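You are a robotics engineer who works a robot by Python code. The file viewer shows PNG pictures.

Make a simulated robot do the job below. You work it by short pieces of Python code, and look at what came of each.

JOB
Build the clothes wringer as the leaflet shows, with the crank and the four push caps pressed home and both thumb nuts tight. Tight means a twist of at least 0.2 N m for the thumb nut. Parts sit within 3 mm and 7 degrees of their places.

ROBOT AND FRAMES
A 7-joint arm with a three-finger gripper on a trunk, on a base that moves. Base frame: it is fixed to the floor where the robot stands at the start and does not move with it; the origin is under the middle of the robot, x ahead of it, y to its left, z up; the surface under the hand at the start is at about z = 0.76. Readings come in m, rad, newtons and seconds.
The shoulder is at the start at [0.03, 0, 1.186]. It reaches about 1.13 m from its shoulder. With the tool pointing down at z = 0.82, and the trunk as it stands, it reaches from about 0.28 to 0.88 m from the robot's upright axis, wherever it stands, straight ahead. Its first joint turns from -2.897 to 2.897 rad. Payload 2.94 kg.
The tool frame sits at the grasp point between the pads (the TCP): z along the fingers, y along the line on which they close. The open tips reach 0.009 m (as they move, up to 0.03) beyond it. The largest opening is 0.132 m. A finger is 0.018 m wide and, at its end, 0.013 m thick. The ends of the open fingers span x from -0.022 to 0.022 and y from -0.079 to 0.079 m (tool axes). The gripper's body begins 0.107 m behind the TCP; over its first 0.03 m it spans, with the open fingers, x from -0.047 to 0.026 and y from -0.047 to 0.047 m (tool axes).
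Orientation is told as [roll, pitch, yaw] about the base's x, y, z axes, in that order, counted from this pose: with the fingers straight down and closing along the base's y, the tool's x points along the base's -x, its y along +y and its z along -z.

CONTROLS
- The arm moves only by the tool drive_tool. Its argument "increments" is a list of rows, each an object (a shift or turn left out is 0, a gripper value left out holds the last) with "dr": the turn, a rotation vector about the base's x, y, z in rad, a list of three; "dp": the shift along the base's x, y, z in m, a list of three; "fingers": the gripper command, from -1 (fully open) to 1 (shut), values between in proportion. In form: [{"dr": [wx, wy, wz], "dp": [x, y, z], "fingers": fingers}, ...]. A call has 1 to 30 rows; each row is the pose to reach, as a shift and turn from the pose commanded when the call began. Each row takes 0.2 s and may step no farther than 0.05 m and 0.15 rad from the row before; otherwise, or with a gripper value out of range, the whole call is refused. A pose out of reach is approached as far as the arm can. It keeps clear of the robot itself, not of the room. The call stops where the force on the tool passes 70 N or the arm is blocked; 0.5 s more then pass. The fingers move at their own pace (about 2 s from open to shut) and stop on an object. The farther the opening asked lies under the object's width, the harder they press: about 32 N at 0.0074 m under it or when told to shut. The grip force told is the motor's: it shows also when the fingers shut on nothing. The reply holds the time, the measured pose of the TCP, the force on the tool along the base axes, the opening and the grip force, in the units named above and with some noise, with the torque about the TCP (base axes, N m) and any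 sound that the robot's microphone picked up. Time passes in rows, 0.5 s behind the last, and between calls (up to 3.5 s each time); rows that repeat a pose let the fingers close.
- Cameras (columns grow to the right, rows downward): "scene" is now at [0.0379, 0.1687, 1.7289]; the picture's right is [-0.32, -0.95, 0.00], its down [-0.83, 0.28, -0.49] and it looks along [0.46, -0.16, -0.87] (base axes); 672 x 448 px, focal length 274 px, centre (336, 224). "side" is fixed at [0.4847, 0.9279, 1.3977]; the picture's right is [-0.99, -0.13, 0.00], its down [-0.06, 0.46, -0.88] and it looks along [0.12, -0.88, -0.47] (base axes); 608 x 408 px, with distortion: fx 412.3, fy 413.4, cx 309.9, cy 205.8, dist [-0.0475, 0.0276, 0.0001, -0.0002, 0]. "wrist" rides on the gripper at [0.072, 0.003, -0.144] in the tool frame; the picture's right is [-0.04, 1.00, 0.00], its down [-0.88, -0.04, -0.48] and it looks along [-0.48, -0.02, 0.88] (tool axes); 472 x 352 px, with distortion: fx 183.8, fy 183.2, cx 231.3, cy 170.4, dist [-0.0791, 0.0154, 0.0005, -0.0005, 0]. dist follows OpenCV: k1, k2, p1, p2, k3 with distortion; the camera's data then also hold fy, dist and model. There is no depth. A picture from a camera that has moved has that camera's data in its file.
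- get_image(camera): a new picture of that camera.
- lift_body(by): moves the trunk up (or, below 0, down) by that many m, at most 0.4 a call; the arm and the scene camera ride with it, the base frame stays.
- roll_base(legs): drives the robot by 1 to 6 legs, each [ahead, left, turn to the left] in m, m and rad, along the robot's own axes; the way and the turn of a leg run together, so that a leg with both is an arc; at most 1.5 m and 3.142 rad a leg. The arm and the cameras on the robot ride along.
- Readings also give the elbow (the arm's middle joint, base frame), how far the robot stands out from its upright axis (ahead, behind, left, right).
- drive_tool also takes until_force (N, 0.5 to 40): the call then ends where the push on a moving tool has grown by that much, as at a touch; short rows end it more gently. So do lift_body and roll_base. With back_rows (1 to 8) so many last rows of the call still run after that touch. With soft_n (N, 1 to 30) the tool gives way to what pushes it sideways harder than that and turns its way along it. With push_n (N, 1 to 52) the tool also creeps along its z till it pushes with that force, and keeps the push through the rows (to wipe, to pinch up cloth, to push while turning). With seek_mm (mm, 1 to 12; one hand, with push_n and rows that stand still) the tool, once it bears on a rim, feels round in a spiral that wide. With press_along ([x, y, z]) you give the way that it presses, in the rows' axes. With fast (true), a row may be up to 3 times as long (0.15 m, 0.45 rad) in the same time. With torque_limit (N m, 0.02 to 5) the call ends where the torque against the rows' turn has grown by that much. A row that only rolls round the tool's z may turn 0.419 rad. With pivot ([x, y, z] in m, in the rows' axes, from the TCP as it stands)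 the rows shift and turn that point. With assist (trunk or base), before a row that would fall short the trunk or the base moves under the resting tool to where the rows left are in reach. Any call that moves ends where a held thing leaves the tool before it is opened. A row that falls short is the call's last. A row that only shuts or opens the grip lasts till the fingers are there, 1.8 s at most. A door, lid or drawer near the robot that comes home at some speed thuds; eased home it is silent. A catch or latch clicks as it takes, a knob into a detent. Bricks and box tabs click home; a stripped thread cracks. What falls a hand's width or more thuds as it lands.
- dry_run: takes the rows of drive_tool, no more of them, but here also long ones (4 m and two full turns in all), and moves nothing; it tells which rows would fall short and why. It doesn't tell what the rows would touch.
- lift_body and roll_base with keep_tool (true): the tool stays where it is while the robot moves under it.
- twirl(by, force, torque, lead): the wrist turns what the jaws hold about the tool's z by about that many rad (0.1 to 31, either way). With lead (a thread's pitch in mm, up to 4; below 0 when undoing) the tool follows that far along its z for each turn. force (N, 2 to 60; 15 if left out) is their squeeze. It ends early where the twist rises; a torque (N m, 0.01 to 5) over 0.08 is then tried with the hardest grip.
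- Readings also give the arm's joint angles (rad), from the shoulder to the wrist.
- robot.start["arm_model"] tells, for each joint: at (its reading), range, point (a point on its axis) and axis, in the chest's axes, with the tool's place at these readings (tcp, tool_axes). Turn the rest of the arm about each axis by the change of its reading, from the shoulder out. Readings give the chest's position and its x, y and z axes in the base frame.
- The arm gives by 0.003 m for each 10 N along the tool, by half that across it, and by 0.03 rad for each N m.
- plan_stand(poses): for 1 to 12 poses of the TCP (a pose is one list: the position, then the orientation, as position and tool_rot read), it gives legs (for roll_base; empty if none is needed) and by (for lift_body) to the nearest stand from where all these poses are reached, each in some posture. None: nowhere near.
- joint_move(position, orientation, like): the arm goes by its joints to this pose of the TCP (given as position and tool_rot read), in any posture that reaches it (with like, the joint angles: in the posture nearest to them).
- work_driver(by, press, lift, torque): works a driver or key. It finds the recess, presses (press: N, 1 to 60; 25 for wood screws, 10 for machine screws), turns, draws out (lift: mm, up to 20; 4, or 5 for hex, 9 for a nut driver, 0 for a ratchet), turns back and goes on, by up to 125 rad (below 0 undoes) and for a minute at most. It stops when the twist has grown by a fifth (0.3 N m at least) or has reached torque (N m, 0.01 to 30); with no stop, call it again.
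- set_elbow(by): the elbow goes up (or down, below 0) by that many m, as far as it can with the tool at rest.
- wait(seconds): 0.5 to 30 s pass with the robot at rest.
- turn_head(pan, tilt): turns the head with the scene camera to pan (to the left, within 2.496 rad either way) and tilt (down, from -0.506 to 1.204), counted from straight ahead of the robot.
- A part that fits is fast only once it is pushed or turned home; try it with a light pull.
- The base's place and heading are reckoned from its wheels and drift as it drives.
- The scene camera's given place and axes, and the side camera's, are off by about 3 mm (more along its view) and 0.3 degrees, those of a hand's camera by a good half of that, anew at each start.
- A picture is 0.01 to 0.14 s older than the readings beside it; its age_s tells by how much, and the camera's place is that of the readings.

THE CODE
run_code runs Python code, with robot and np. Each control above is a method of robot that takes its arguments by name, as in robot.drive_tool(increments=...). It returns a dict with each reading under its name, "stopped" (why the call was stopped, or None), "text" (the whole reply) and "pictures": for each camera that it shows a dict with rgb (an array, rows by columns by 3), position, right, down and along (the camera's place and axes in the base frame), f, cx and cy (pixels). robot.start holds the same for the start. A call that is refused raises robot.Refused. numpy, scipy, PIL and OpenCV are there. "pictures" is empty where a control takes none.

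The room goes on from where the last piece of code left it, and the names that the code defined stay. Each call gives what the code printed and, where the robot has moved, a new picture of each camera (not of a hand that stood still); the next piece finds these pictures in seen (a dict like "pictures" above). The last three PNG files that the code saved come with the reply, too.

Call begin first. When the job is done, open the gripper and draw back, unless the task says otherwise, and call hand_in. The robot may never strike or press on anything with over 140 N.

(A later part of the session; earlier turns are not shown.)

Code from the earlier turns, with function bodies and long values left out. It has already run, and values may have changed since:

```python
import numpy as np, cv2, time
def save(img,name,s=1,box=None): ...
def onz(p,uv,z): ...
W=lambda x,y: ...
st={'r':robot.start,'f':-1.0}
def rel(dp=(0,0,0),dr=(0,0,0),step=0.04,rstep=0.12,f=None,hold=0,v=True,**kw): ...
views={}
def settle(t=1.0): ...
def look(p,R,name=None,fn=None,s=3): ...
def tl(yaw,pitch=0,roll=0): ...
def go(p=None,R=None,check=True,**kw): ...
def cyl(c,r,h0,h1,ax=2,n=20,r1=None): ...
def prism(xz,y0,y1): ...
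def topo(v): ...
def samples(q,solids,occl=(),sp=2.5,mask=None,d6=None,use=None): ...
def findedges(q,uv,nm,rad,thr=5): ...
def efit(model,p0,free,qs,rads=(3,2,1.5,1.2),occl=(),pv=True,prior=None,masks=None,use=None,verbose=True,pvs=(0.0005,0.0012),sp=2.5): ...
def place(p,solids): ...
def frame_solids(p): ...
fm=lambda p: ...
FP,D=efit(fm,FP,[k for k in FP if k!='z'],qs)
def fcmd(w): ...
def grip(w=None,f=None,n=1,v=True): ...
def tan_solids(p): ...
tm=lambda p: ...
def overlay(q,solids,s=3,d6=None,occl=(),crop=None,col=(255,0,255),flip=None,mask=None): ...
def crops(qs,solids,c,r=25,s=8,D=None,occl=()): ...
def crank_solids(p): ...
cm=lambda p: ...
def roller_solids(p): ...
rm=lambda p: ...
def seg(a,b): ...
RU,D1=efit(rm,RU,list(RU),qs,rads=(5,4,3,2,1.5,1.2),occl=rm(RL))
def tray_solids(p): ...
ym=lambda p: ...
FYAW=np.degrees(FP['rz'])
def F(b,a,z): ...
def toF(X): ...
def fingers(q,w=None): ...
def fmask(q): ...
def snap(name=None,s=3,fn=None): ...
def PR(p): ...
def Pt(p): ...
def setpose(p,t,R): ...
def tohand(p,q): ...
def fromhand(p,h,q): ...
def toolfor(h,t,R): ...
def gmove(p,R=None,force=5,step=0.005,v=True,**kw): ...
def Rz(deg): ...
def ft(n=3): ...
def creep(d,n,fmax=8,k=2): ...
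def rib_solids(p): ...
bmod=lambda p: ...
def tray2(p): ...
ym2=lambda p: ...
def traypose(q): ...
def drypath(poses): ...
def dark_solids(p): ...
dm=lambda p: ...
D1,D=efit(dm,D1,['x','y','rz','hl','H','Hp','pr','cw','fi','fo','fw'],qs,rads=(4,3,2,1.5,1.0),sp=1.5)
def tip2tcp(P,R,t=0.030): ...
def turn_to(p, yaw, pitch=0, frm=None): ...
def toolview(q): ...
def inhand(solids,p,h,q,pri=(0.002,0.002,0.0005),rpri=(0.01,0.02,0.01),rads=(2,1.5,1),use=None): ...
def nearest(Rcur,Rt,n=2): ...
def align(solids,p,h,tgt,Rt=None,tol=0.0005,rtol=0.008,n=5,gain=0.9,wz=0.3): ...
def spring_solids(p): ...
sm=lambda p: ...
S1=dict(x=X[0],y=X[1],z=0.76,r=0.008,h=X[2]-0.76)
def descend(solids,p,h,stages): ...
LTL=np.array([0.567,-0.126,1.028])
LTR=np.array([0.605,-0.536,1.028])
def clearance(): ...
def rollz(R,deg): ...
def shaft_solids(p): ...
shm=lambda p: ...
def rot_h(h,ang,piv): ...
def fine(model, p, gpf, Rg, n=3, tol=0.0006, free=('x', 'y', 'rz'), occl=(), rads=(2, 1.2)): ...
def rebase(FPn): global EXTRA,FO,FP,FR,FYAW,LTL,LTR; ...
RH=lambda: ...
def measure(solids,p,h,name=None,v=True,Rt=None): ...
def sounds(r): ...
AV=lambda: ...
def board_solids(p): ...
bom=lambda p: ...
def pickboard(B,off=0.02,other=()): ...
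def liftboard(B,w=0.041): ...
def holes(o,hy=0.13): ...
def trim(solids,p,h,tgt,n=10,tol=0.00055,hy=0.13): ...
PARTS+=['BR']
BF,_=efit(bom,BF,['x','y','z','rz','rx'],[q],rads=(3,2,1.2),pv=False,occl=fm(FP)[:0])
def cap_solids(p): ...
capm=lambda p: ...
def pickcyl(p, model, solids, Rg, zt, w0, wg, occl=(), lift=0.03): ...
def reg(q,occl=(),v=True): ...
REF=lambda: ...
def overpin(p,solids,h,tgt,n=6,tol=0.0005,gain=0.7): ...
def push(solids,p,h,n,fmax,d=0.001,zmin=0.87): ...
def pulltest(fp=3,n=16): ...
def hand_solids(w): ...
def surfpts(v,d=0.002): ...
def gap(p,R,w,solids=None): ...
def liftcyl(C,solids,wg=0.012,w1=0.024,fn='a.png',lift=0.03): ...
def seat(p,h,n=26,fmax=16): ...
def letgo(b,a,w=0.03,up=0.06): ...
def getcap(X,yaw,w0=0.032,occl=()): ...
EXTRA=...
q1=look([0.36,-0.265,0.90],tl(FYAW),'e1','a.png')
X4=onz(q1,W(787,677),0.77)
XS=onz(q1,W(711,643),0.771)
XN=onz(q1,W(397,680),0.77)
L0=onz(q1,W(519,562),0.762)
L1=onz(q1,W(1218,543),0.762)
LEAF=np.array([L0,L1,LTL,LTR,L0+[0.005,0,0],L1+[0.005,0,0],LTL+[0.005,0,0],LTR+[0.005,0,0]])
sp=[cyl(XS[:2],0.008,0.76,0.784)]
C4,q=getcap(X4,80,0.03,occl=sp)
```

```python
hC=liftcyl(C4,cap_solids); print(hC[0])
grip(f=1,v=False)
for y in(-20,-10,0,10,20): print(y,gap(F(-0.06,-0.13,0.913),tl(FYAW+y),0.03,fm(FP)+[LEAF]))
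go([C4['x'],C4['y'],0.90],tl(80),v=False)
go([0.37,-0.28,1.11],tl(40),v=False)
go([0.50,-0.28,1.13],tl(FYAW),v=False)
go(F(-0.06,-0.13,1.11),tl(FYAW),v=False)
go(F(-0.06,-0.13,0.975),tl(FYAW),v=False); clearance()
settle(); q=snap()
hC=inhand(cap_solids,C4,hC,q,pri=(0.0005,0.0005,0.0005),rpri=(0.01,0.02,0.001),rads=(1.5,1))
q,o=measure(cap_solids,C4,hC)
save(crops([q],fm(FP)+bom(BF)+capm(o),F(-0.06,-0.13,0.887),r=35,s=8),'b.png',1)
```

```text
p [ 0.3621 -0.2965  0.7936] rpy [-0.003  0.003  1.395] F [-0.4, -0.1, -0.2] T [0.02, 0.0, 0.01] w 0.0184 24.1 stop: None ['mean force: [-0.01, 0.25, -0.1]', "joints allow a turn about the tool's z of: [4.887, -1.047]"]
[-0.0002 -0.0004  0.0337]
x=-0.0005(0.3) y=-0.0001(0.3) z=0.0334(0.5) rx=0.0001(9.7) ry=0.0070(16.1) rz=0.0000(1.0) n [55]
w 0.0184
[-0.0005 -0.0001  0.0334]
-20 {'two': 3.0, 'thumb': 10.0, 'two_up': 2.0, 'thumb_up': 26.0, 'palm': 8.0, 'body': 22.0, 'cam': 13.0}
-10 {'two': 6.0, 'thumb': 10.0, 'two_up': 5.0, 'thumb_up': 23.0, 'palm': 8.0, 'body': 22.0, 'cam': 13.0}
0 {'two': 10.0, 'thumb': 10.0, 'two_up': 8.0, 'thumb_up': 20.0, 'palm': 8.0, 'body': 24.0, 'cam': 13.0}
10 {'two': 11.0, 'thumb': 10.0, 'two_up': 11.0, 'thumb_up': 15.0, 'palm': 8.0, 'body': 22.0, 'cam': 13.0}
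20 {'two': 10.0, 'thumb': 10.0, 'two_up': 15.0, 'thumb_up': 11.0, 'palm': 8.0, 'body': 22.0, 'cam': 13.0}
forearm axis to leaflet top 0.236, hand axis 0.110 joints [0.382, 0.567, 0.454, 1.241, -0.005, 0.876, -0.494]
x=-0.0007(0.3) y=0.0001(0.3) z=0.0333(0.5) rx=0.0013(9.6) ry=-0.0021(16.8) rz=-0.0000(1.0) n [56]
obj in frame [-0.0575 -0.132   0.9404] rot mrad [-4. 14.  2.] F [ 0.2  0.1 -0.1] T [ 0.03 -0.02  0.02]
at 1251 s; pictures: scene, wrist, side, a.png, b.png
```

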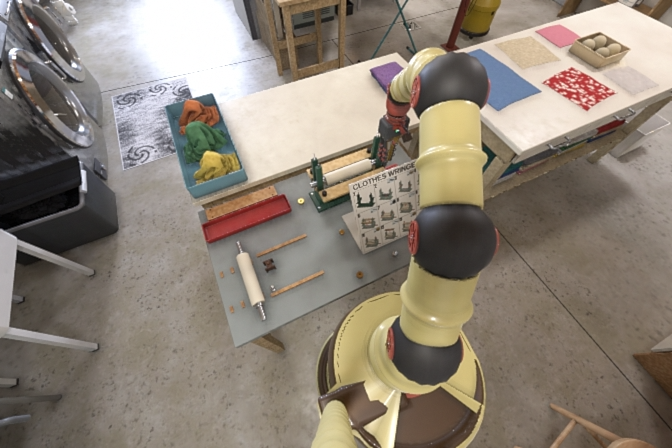

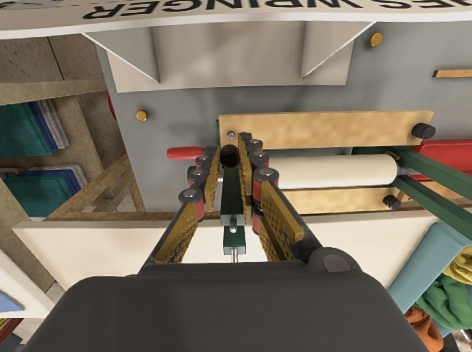

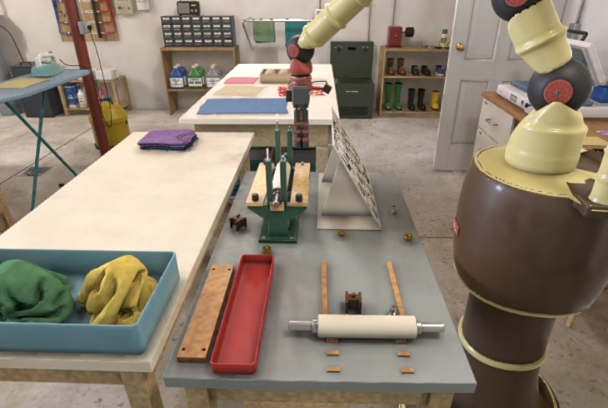

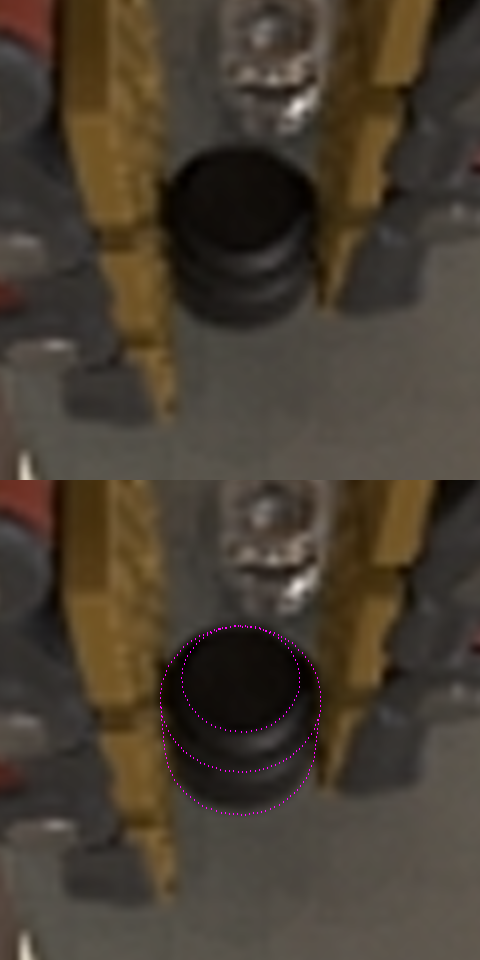

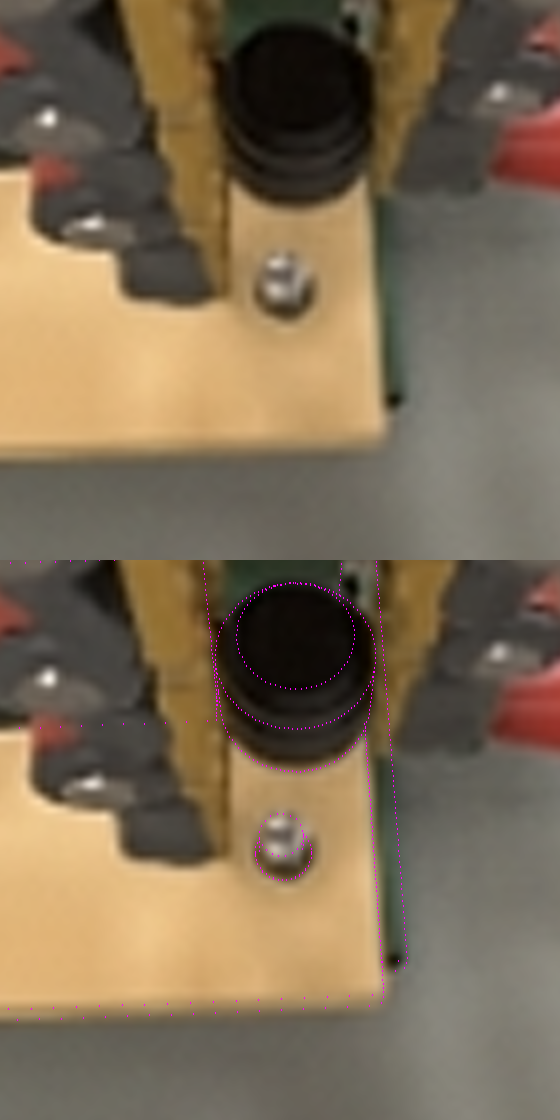

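```python
hC=(np.array([-0.0003,0.0001,0.0327]),np.diag([-1.,1,-1]))
q,o=overpin(C4,cap_solids,hC,[-0.06,-0.1301,0.91],n=1)
q,o=overpin(C4,cap_solids,hC,[-0.06,-0.1301,0.895])
ok=seat(C4,hC); print(ok)
if ok:
    K4=letgo(-0.06,-0.13)
    if K4: EXTRA=EXTRA+capm(K4); PARTS.append('K4')
```

```text
obj in frame [-0.0579 -0.132   0.941 ] rot mrad [-2.  9.  2.] F [ 0.4 -0.2 -0.1] T [-0.01  0.01  0.  ]
obj in frame [-0.0612 -0.13    0.9079] rot mrad [-2.  9.  2.] F [ 0.  -0.1 -0.1] T [ 0.01 -0.03  0.01]
obj in frame [-0.0612 -0.13    0.908 ] rot mrad [-3.  9.  2.] F [ 0.2 -0.  -0.2] T [ 0.03 -0.01  0.01]
obj in frame [-0.0598 -0.1298  0.8945] rot mrad [-1.  9.  2.] F [-0.   0.  -0.2] T [-0.02  0.01 -0.01]
obj in frame [-0.0599 -0.1298  0.8931] rot mrad [-2.  8.  2.] F [-0.1  0.4  0.2] T [-0.01  0.   -0.02]
obj in frame [-0.0594 -0.1296  0.8928] rot mrad [-3.  9.  2.] F [-0.2 -0.  -0.1] T [ 0.01 -0.01  0.01]
obj in frame [-0.0602 -0.1299  0.8913] rot mrad [-2.  8.  2.] F [ 0.   0.2 -0.1] T [0.   0.04 0.  ]
obj in frame [-0.0597 -0.1297  0.8905] rot mrad [-3.  8.  2.] F [ 0.1  0.2 -0.2] T [0.04 0.01 0.02]
obj in frame [-0.0597 -0.1302  0.89  ] rot mrad [-3. 10.  2.] F [-0.5 -0.1  0.1] T [ 0.01 -0.   -0.01]
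obj in frame [-0.06   -0.13    0.8879] rot mrad [-3. 11.  2.] F [-0.6 -0.1  0.1] T [-0.04  0.02  0.  ]
obj in frame [-0.06   -0.1304  0.8866] rot mrad [-1. 10.  3.] F [-0.9  0.4  0.3] T [ 0.02 -0.    0.01]
obj in frame [-0.0599 -0.1302  0.8859] rot mrad [-2. 10.  2.] F [-2.   0.1  0.1] T [-0.05  0.05  0.  ]
obj in frame [-0.0599 -0.1302  0.8858] rot mrad [-3. 10.  2.] F [-1.6 -0.  -0.3] T [-0.01  0.07 -0.01]
obj in frame [-0.0599 -0.1299  0.8851] rot mrad [-3. 12.  2.] F [-2.2 -0.2  0.5] T [-0.01  0.06  0.01]
obj in frame [-0.0597 -0.1299  0.8837] rot mrad [-3. 11.  3.] F [-2.4 -0.5  0.6] T [-0.04  0.08  0.02]
obj in frame [-0.0598 -0.1299  0.8827] rot mrad [-3. 12.  3.] F [-2.7 -1.   0.8] T [-0.    0.07 -0.03]
obj in frame [-0.0597 -0.1298  0.8816] rot mrad [-3. 12.  3.] F [-2.5 -0.9  1.2] T [-0.01  0.08  0.  ]
obj in frame [-0.0599 -0.1303  0.8809] rot mrad [-2. 11.  3.] F [-1.1  0.4  0.5] T [-0.04  0.02  0.  ]
obj in frame [-0.0599 -0.1302  0.8805] rot mrad [-3. 12.  3.] F [-2.  -0.2  1.5] T [-0.    0.05 -0.03]
obj in frame [-0.0598 -0.1301  0.8805] rot mrad [-3. 12.  3.] F [-3.  -0.5  4.4] T [-0.04  0.06 -0.03]
obj in frame [-0.0598 -0.1301  0.8806] rot mrad [-3. 12.  3.] F [-3.5 -0.2  4.7] T [-0.01  0.04 -0.02]
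obj in frame [-0.0598 -0.1302  0.8808] rot mrad [-5.  9.  3.] F [-2.   1.   7.8] T [-0.02  0.   -0.01]
obj in frame [-0.0598 -0.1302  0.8809] rot mrad [-4.  9.  3.] F [-4.3  2.3 10.4] T [0.07 0.05 0.  ]
SOUND ['heard: snap']
obj in frame [-0.0578 -0.1303  0.8823] rot mrad [-2.  6.  9.] F [-4.9  2.3 12.2] T [ 0.06  0.05 -0.02]
obj in frame [-0.0597 -0.1302  0.8808] rot mrad [-3. 10.  3.] F [-5.7  2.7 14.4] T [ 0.05  0.07 -0.04]
True
z 0.9150 [-5.5  2.9 12.4] []
z 0.9150 [-5.2  0.2  8.7] []
z 0.9151 [-4.2 -0.1  5. ] []
z 0.9152 [-3.3 -0.6  2.8] []
z 0.9154 [-3.6 -1.2  1.5] []
z 0.9154 [-2.3 -1.  -1. ] []
z 0.9154 [-1.4 -1.8 -4.3] []
holds True
(array([0.0105, 0.5223, 0.01  ]), array([ 0.0111,  0.0088, -0.02  ]))
reg dTCP mm [-1.   0.3 -0.2] mrad [-0.1  1.1 -1.5]
x=0.6794(0.4) y=-0.3227(0.2) z=0.8820(1.3) n [101]
[-0.06  -0.13   0.882]
at 1296 s; pictures: scene, wrist, side, a.png
```

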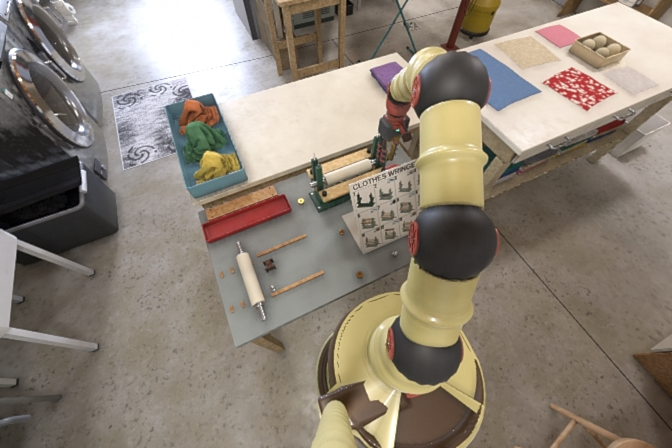

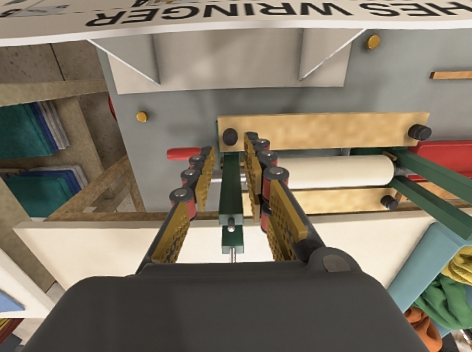

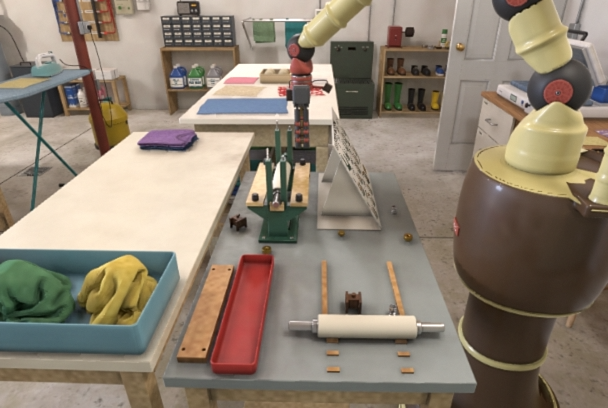

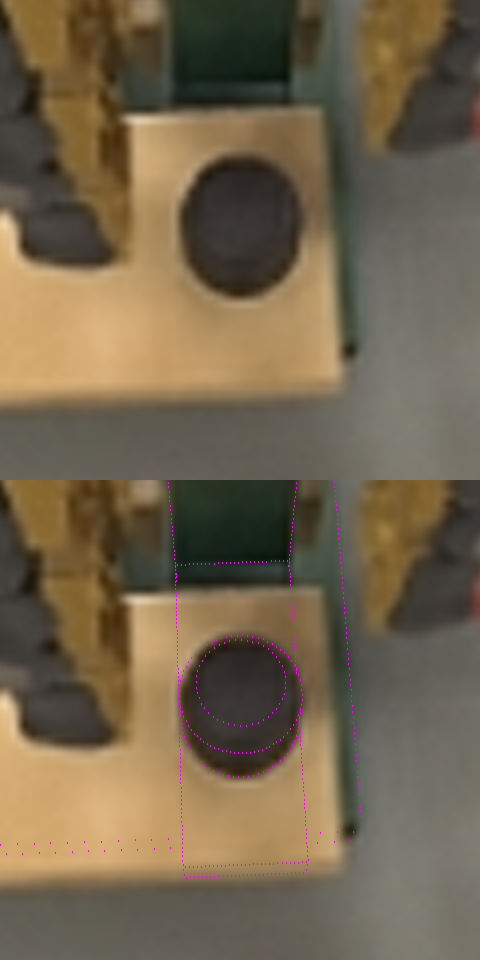

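```python
go(F(-0.06,-0.13,1.11),tl(FYAW),v=False)
go([0.55,0.1,1.10],tl(FYAW),v=False)
grip(0.056,v=False)
q1=look([0.455,0.286,0.90],tl(FYAW),'u1')
RU,_=efit(rm,RU,['x','y','rz'],[q1],rads=(5,3,2,1.2),pv=False,prior=dict(x=.01,y=.01))
D1,_=efit(dm,D1,['x','y','rz'],[q1],rads=(5,3,2,1.2),pv=False,prior=dict(x=.01,y=.01),sp=1.5)
S1,_=efit(sm,S1,['x','y'],[q1],rads=(4,3,2),pv=False,prior=dict(x=.01,y=.01),sp=1.5)
print(gap([RU['x'],RU['y'],0.799],tl(np.degrees(RU['rz'])+90),0.056,dm(D1)+sm(S1)))
save(overlay(q1,rm(RU)+dm(D1)+sm(S1),3),'a.png',1)
```

```text
x=0.4511(0.2) y=0.2850(0.1) rz=-1.4526(1.4) n [210]
x=0.4817(0.2) y=0.2087(0.2) rz=-1.4728(12.3) n [170]
x=0.3958(0.5) y=0.2148(0.5) n [33]
{'two': 87.0, 'thumb': 11.0, 'two_up': 86.0, 'thumb_up': 41.0, 'palm': 103.0, 'body': 133.0, 'cam': 124.0}
at 1306 s; pictures: scene, wrist, side, a.png
```

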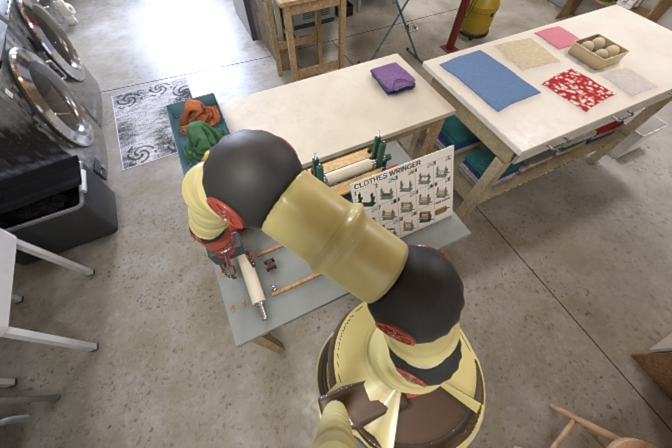

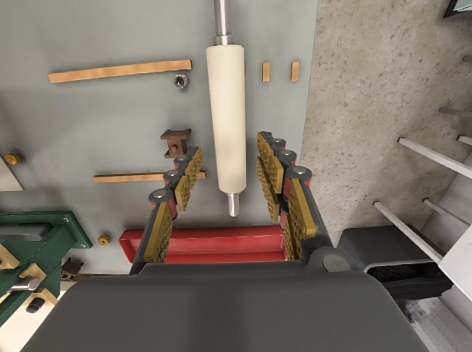

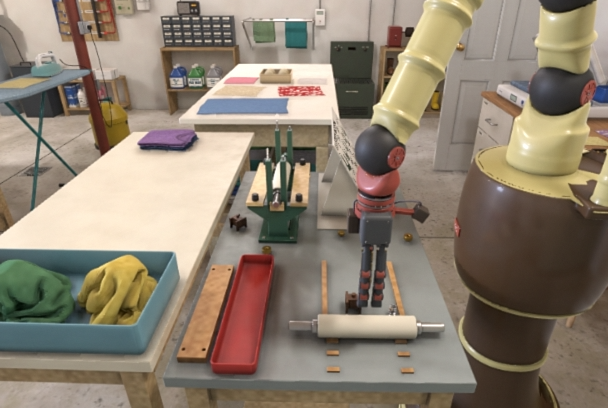

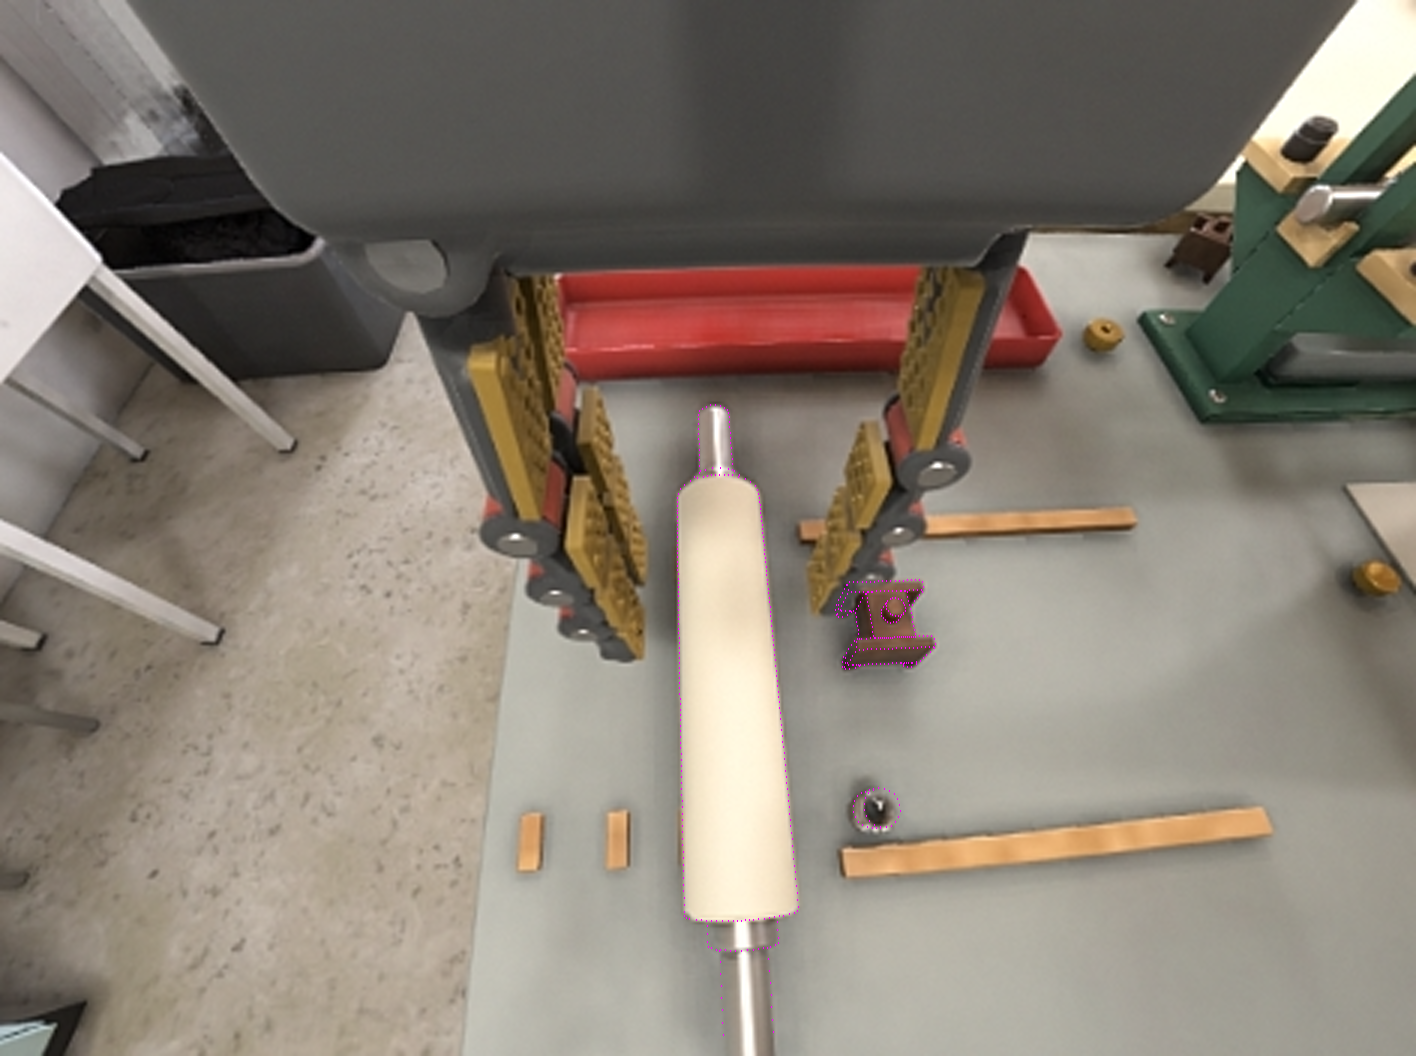

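```python
Rg=tl(np.degrees(RU['rz'])+90)
gf=lambda p:np.array([p['x'],p['y'],0.799])
go(gf(RU)+[0,0,0.05],Rg,v=False)
RU,q=fine(rm,RU,lambda p:gf(p)+[0,0,0.04],Rg,n=2,tol=0.001)
RU,q=fine(rm,RU,gf,Rg,n=3,tol=0.0008)
grip(0.047,v=False); grip(f=1,n=2); settle(); q=snap()
h0=tohand(RU,q); print(h0[0])
rel([0,0,0.04],step=0.004,v=False); print(ft(2)); q=snap()
hR=inhand(roller_solids,RU,h0,q,pri=(0.002,0.001,0.001),rpri=(0.02,0.02,0.01),rads=(3,2,1.2)); print(hR)
o=fromhand(RU,hR,q)
save(overlay(q,rm(o),3),'a.png',1)
```

```text
err mm [ -0.8   0.3 -11.7] mrad [-1.  1. -1.]
err mm [ 1.7 -1.3 -0.5] mrad [-1.  2. -1.]
err mm [ 0.6 -1.   0.3] mrad [ 0.  1. -2.]
err mm [  0.6  -1.  -39.7] mrad [ 0.  1. -2.]
err mm [-0.3  0.5  0.7] mrad [-0.  3. -1.]
p [0.4524 0.2851 0.799 ] rpy [-0.002 -0.001  0.12 ] F [-1.8, 4.0, 0.1] T [0.06, -0.09, -0.03] w 0.0452 30.6 stop: None ['mean force: [-1.27, 3.06, -0.19]', "joints allow a turn about the tool's z of: [2.269, -3.491]"]
[-0.0003  0.0003  0.0164]
(array([ 0.1565,  0.0472, -8.85  ]), array([-0.0248,  0.0029, -0.02  ]))
x=0.0001(0.1) y=-0.0003(0.1) z=0.0171(0.3) rx=-0.0025(19.3) ry=-0.0019(4.2) rz=-0.0006(1.0) n [234]
(array([ 0.0001, -0.0003,  0.0171]), array([[ 0.0014, -1.    ,  0.0007],
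       [-1.    , -0.0014, -0.005 ],
       [ 0.005 , -0.0007, -1.    ]]))
at 1324 s; pictures: scene, wrist, side, a.png
```

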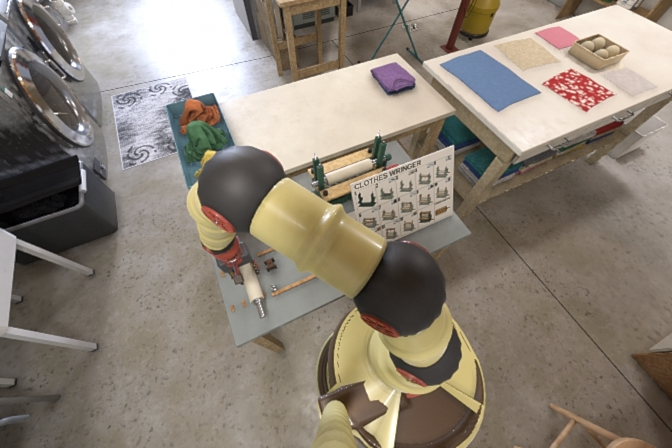

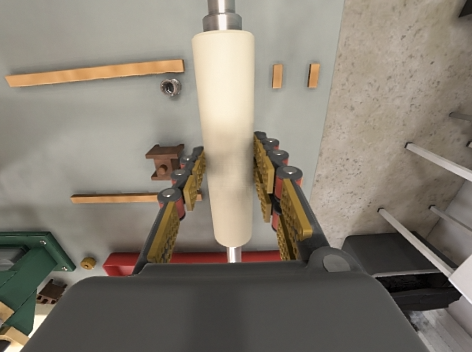

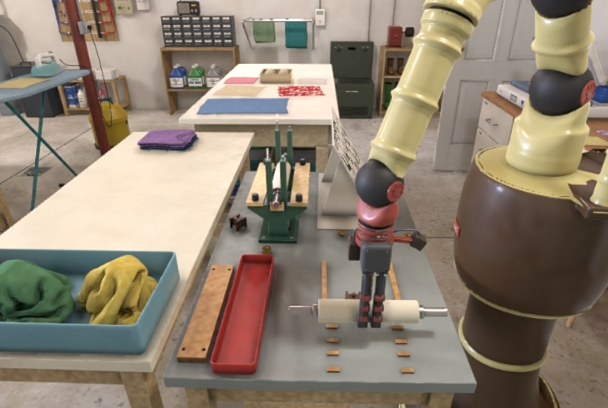

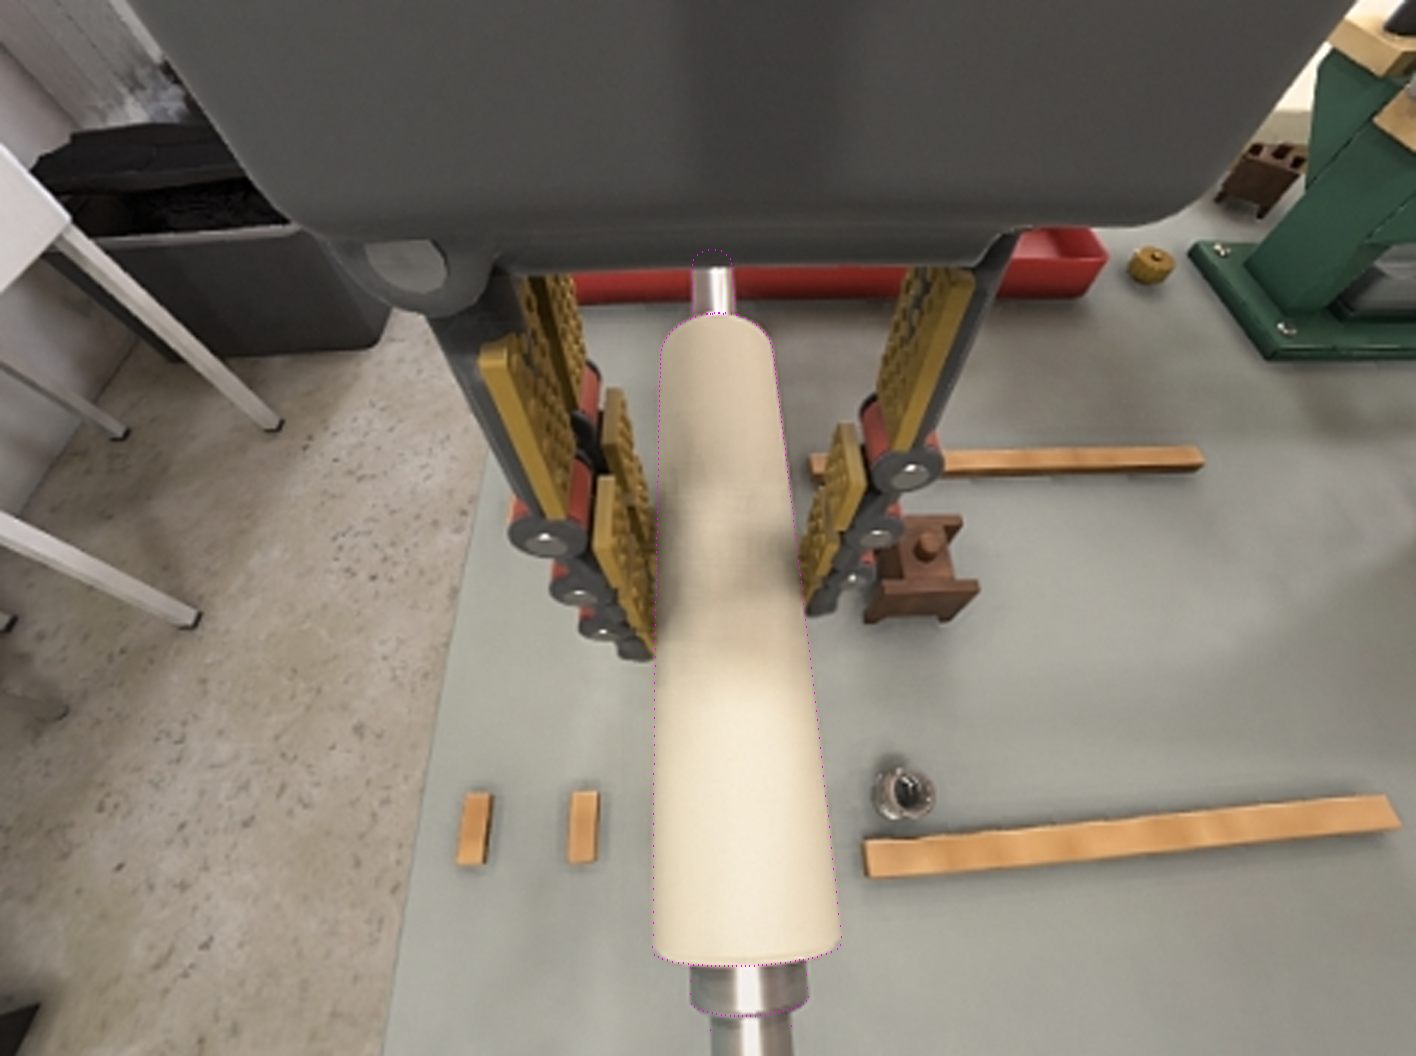

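```python
go([0.47,0.28,1.11],tl(FYAW),v=False,step=0.02)
go([0.60,0.10,1.115],tl(FYAW+50),v=False,step=0.02,rstep=0.07)
go(F(0,0,1.115),tl(FYAW+90),v=False,step=0.02,rstep=0.07)
go(F(0,0,1.075),tl(FYAW+90),v=False,step=0.02)
settle(); q=snap()
hR=inhand(roller_solids,RU,hR,q,pri=(0.002,0.001,0.001),rpri=(0.02,0.02,0.01),rads=(2,1.2))
q,o=align(roller_solids,RU,hR,F(0,0,1.05),n=3,tol=0.0008,rtol=0.005)
save(overlay(q,rm(o)+fm(FP),3),'a.png',1)
```

```text
x=-0.0000(0.1) y=-0.0004(0.1) z=0.0167(0.3) rx=0.0033(19.3) ry=0.0056(4.2) rz=0.0003(1.0) n [233]
obj in frame [-0.0021  0.0008  1.0593] rot mrad [-6.  3. -1.] F [ 0.2  0.2 -8.7] T [ 0.01 -0.01  0.03]
obj in frame [-0.0002  0.0005  1.0498] rot mrad [ 1. -0.  0.] F [-0.1 -0.  -9. ] T [ 0.03 -0.    0.02]
at 1339 s; pictures: scene, wrist, side, a.png
```

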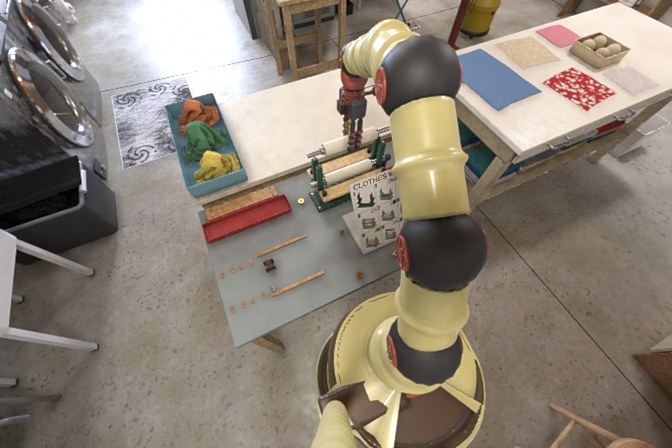

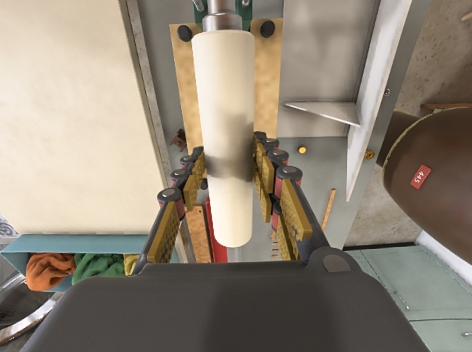

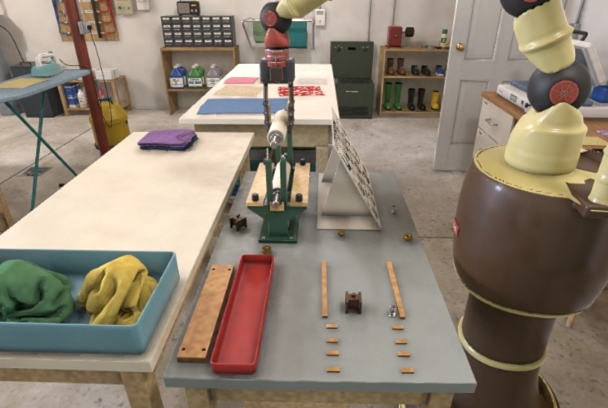

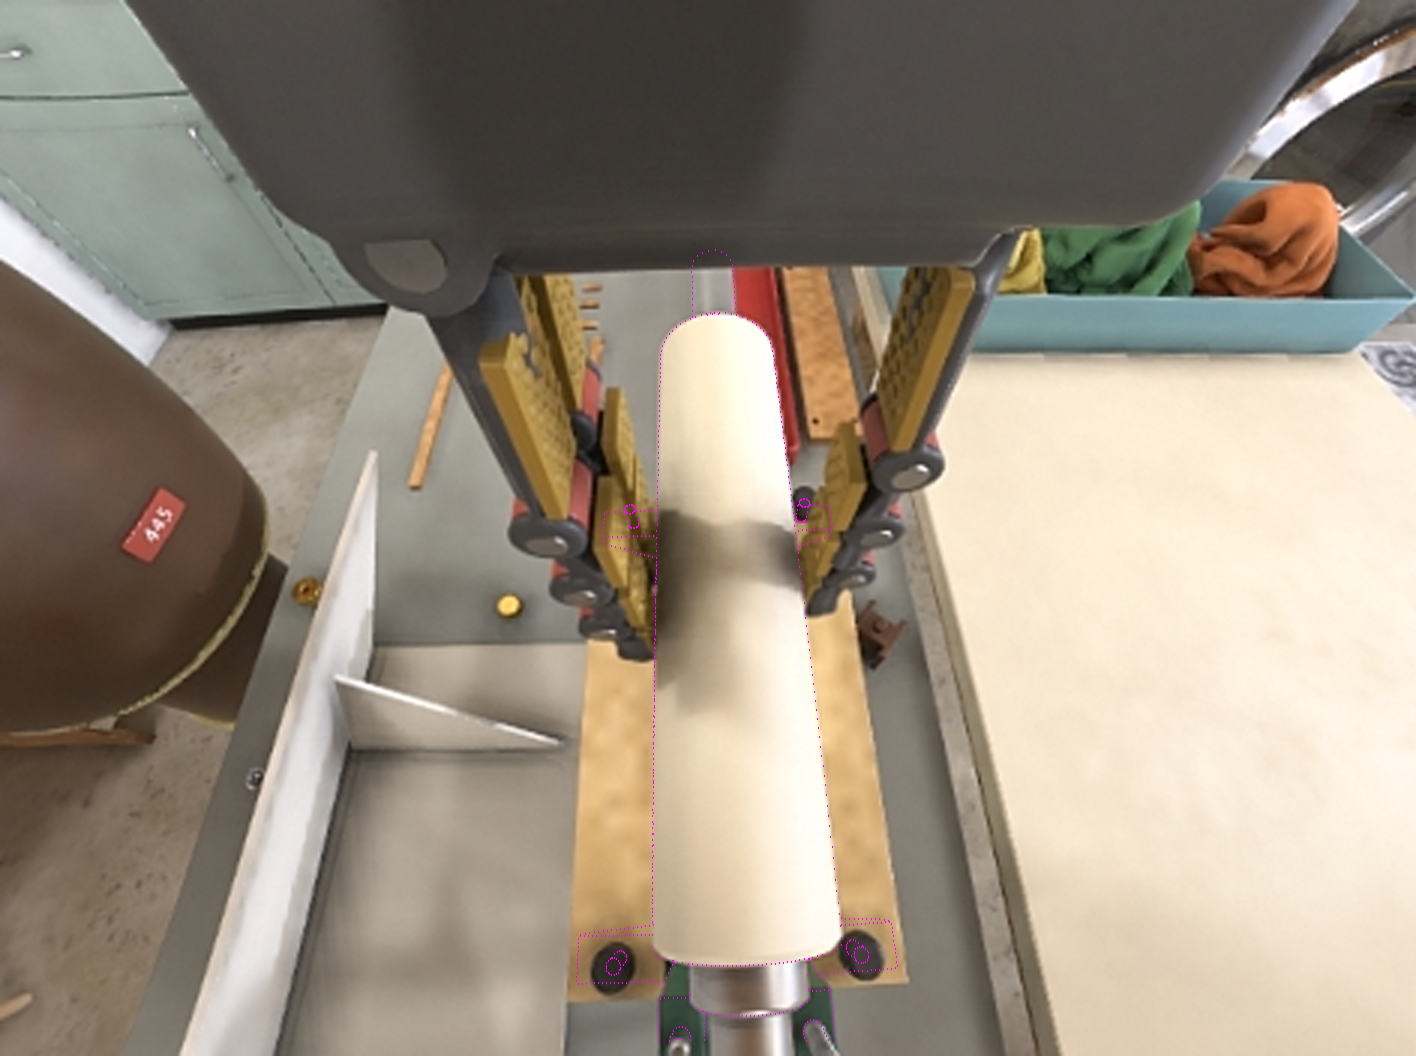

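```python
ok,q,o=descend(roller_solids,RU,hR,[(1.018,0.003,3)])
q,o=align(roller_solids,RU,hR,F(0,0,1.018),n=3,tol=0.0007,rtol=0.005)
ok,q,o=descend(roller_solids,RU,hR,[(1.0,0.002,3),(0.985,0.002,3),(0.96,0.003,3),(0.94,0.003,3)]); print(ok)
save(overlay(q,rm(o)+fm(FP),3),'a.png',1)
```

```text
obj in frame [ 0.0004 -0.0006  1.0179] rot mrad [3. 0. 0.] F [ 0.1 -0.7 -8.8] T [-0.04  0.02  0.  ]
obj in frame [ 0.0004 -0.0006  1.0179] rot mrad [3. 1. 1.] F [ 0.2 -0.2 -8.7] T [ 0.01 -0.01  0.03]
obj in frame [0.0007 0.0001 1.0179] rot mrad [4. 1. 0.] F [-0.1  0.  -8.4] T [-0.03  0.   -0.01]
obj in frame [ 0.0008 -0.0007  1.    ] rot mrad [4. 1. 0.] F [ 0.1  0.4 -8.8] T [ 0.01 -0.01  0.  ]
obj in frame [-0.0004  0.0012  0.9849] rot mrad [ 3.  1. -0.] F [ 0.1  0.  -8.6] T [ 0.04 -0.02  0.01]
obj in frame [0.0007 0.0004 0.9603] rot mrad [ 2.  1. -1.] F [ 0.   0.2 -8.9] T [0.01 0.01 0.01]
obj in frame [ 0.001  -0.0004  0.9395] rot mrad [ 2.  2. -2.] F [ 0.2  0.2 -9.1] T [0.01 0.02 0.03]
True
at 1356 s; pictures: scene, wrist, side, a.png
```

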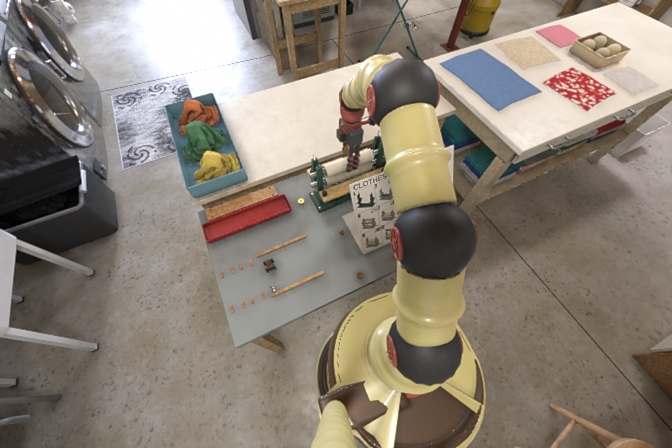

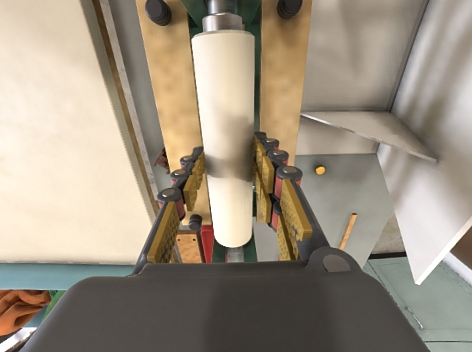

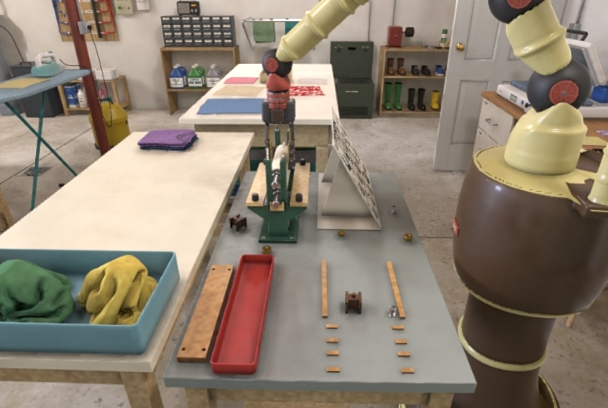

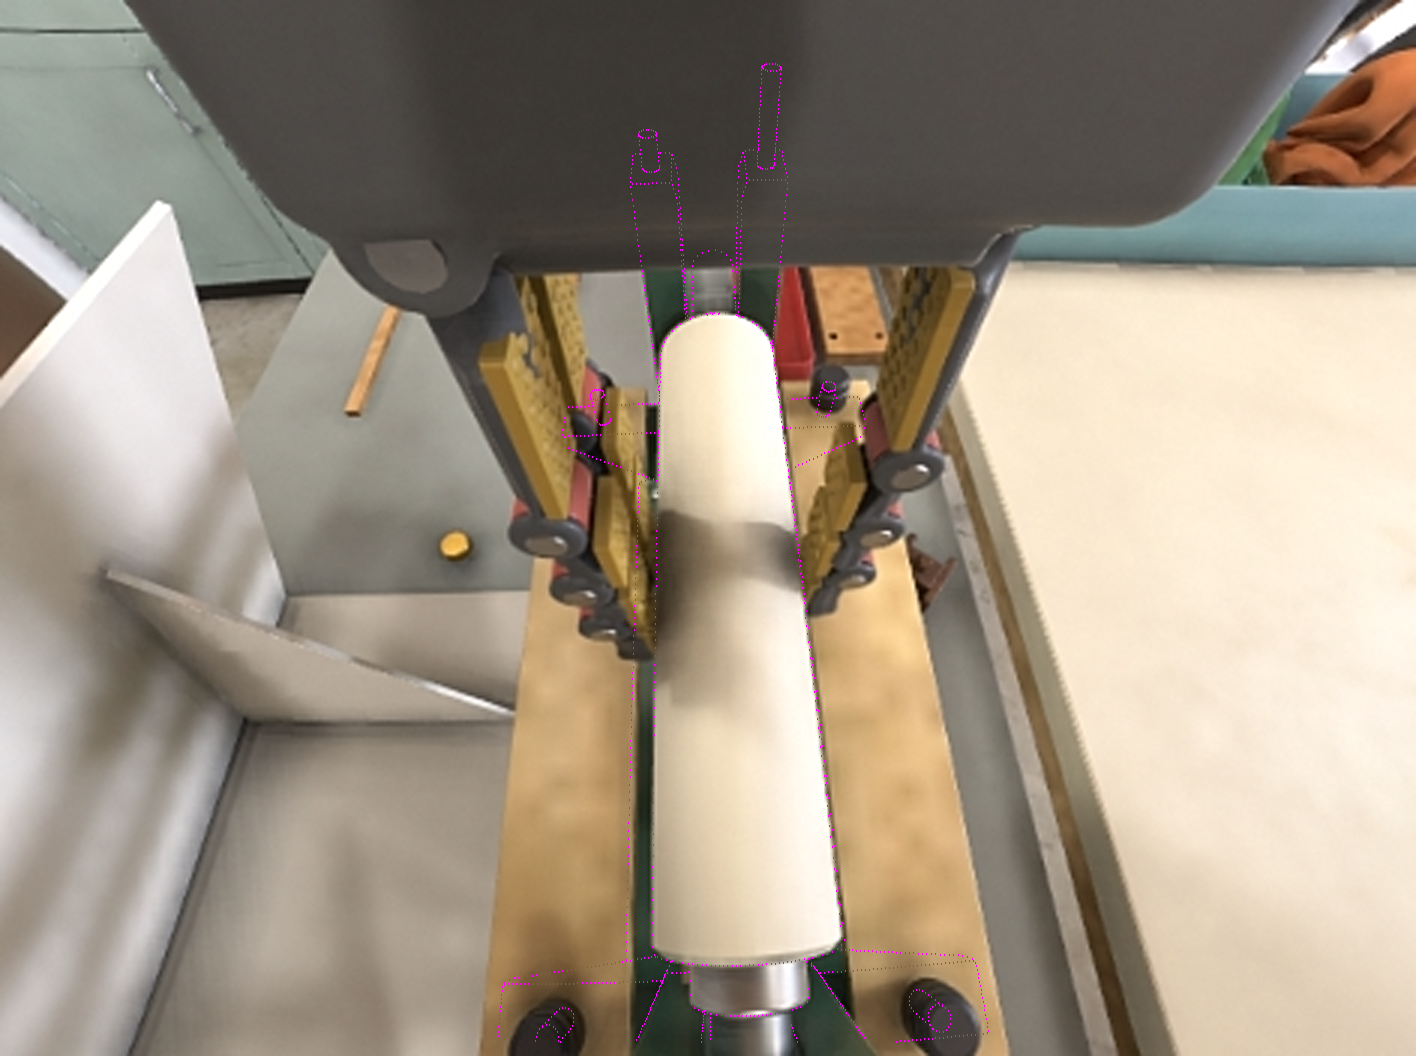

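```python
q,o=overpin(RU,roller_solids,hR,[0,0,0.936],n=3,tol=0.0007)
for i in range(16):
    rel([0,0,-0.001],v=False); q,o=measure(roller_solids,RU,hR)
    if st['r']['mean force'][2]>-1.5: break
```

```text
obj in frame [ 0.001  -0.0004  0.9395] rot mrad [ 2.  2. -2.] F [ 0.1  0.  -8.8] T [0.03 0.04 0.  ]
obj in frame [0.0005 0.0014 0.9362] rot mrad [ 1.  1. -2.] F [ 0.  -0.  -9.2] T [ 0.02 -0.01  0.01]
obj in frame [-0.0002 -0.0004  0.9357] rot mrad [ 1.  1. -2.] F [ 0.   0.1 -8.9] T [-0.04 -0.02 -0.01]
obj in frame [-0.0002 -0.0004  0.9357] rot mrad [ 1.  1. -2.] F [-0.1  0.  -9. ] T [0.02 0.02 0.02]
obj in frame [-0.0006  0.0002  0.9343] rot mrad [ 1.  2. -1.] F [ 0.4 -0.2 -8.9] T [-0.02  0.09 -0.01]
obj in frame [-0.0008 -0.0006  0.9337] rot mrad [ 1.  2. -1.] F [ 0.2  0.2 -8.8] T [ 0.04 -0.01  0.01]
obj in frame [-0.0005 -0.0004  0.9318] rot mrad [ 1.  2. -2.] F [ 0.  -0.1 -8.8] T [-0.02 -0.01 -0.01]
obj in frame [-0.0002 -0.0002  0.9313] rot mrad [ 1.  3. -2.] F [ 0.2 -0.1 -8.6] T [0.   0.   0.02]
obj in frame [-0.0008  0.      0.9299] rot mrad [ 1.  3. -1.] F [ 0.2  0.2 -8.3] T [-0.07  0.01  0.01]
obj in frame [-0.0008 -0.0003  0.9296] rot mrad [-2.  1. -2.] F [-0.2  0.6 -7.6] T [-0.1  -0.03 -0.03]
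obj in frame [-0.0006 -0.0003  0.9295] rot mrad [-2.  1. -2.] F [-0.5 -0.2 -4.3] T [-0.16  0.04 -0.05]
obj in frame [-0.0005 -0.0002  0.9295] rot mrad [-2.  1. -2.] F [-0.6 -0.5 -1.3] T [-0.12  0.02  0.01]
at 1371 s; pictures: scene, wrist, side
```

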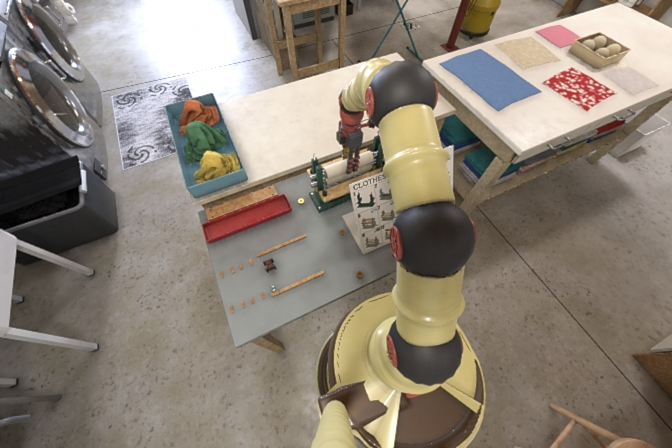

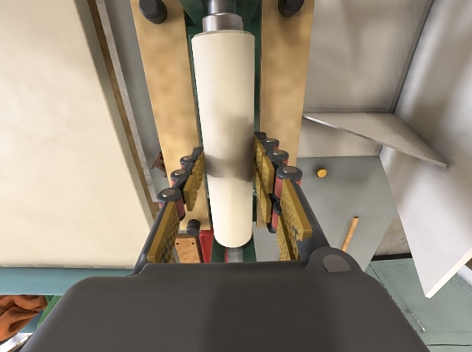

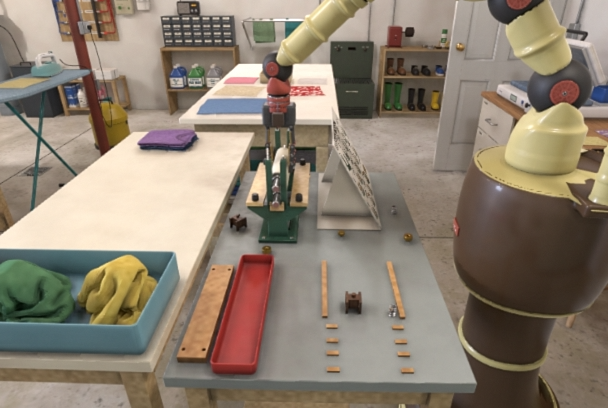

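```python
grip(0.058,n=2); print(ft(1))
r=rel([0,0,0.07],step=0.005,until_force=4,v=False)
settle(); qa=reg(snap(),occl=EXTRA+rm(o))
qb=look(F(0,0.0,1.085),tl(FYAW+90),'x'); qb=look(F(-0.04,0.0,1.09),tl(FYAW),'x'); qb=reg(qb,occl=EXTRA+rm(o))
RU2=dict(o); RU2,_=efit(rm,RU2,['x','y','z','rz'],[qa,qb],rads=(2,1.2),pv=False,occl=fm(FP)); print(toF(Pt(RU2)),np.degrees(RU2['rz'])-FYAW)
save(overlay(qb,rm(RU2)+fm(FP),3),'a.png',1)
```

```text
p [ 0.7234 -0.1861  0.9475] rpy [ 0.001 -0.004  1.69 ] F [-0.6, 0.2, 0.4] T [0.0, -0.02, 0.0] w 0.0574 0.0 stop: None ['mean force: [0.02, -0.04, -2.11]', "joints allow a turn about the tool's z of: [4.712, -1.047]"]
(array([ 0.1986, -0.456 ,  0.14  ]), array([-0.021 , -0.0076, -0.01  ]))
reg dTCP mm [-0.7  0.  -0.3] mrad [ 1.1  0.6 -2.7]
reg dTCP mm [-0.6  0.1 -0.4] mrad [ 0.9 -0.1 -2.3]
x=0.7233(0.1) y=-0.1864(0.2) z=0.9301(0.4) rz=0.1141(1.3) n [218, 107]
[-0.0007  0.0003  0.9301] -0.10298646438016146
at 1384 s; pictures: scene, wrist, side, a.png
```

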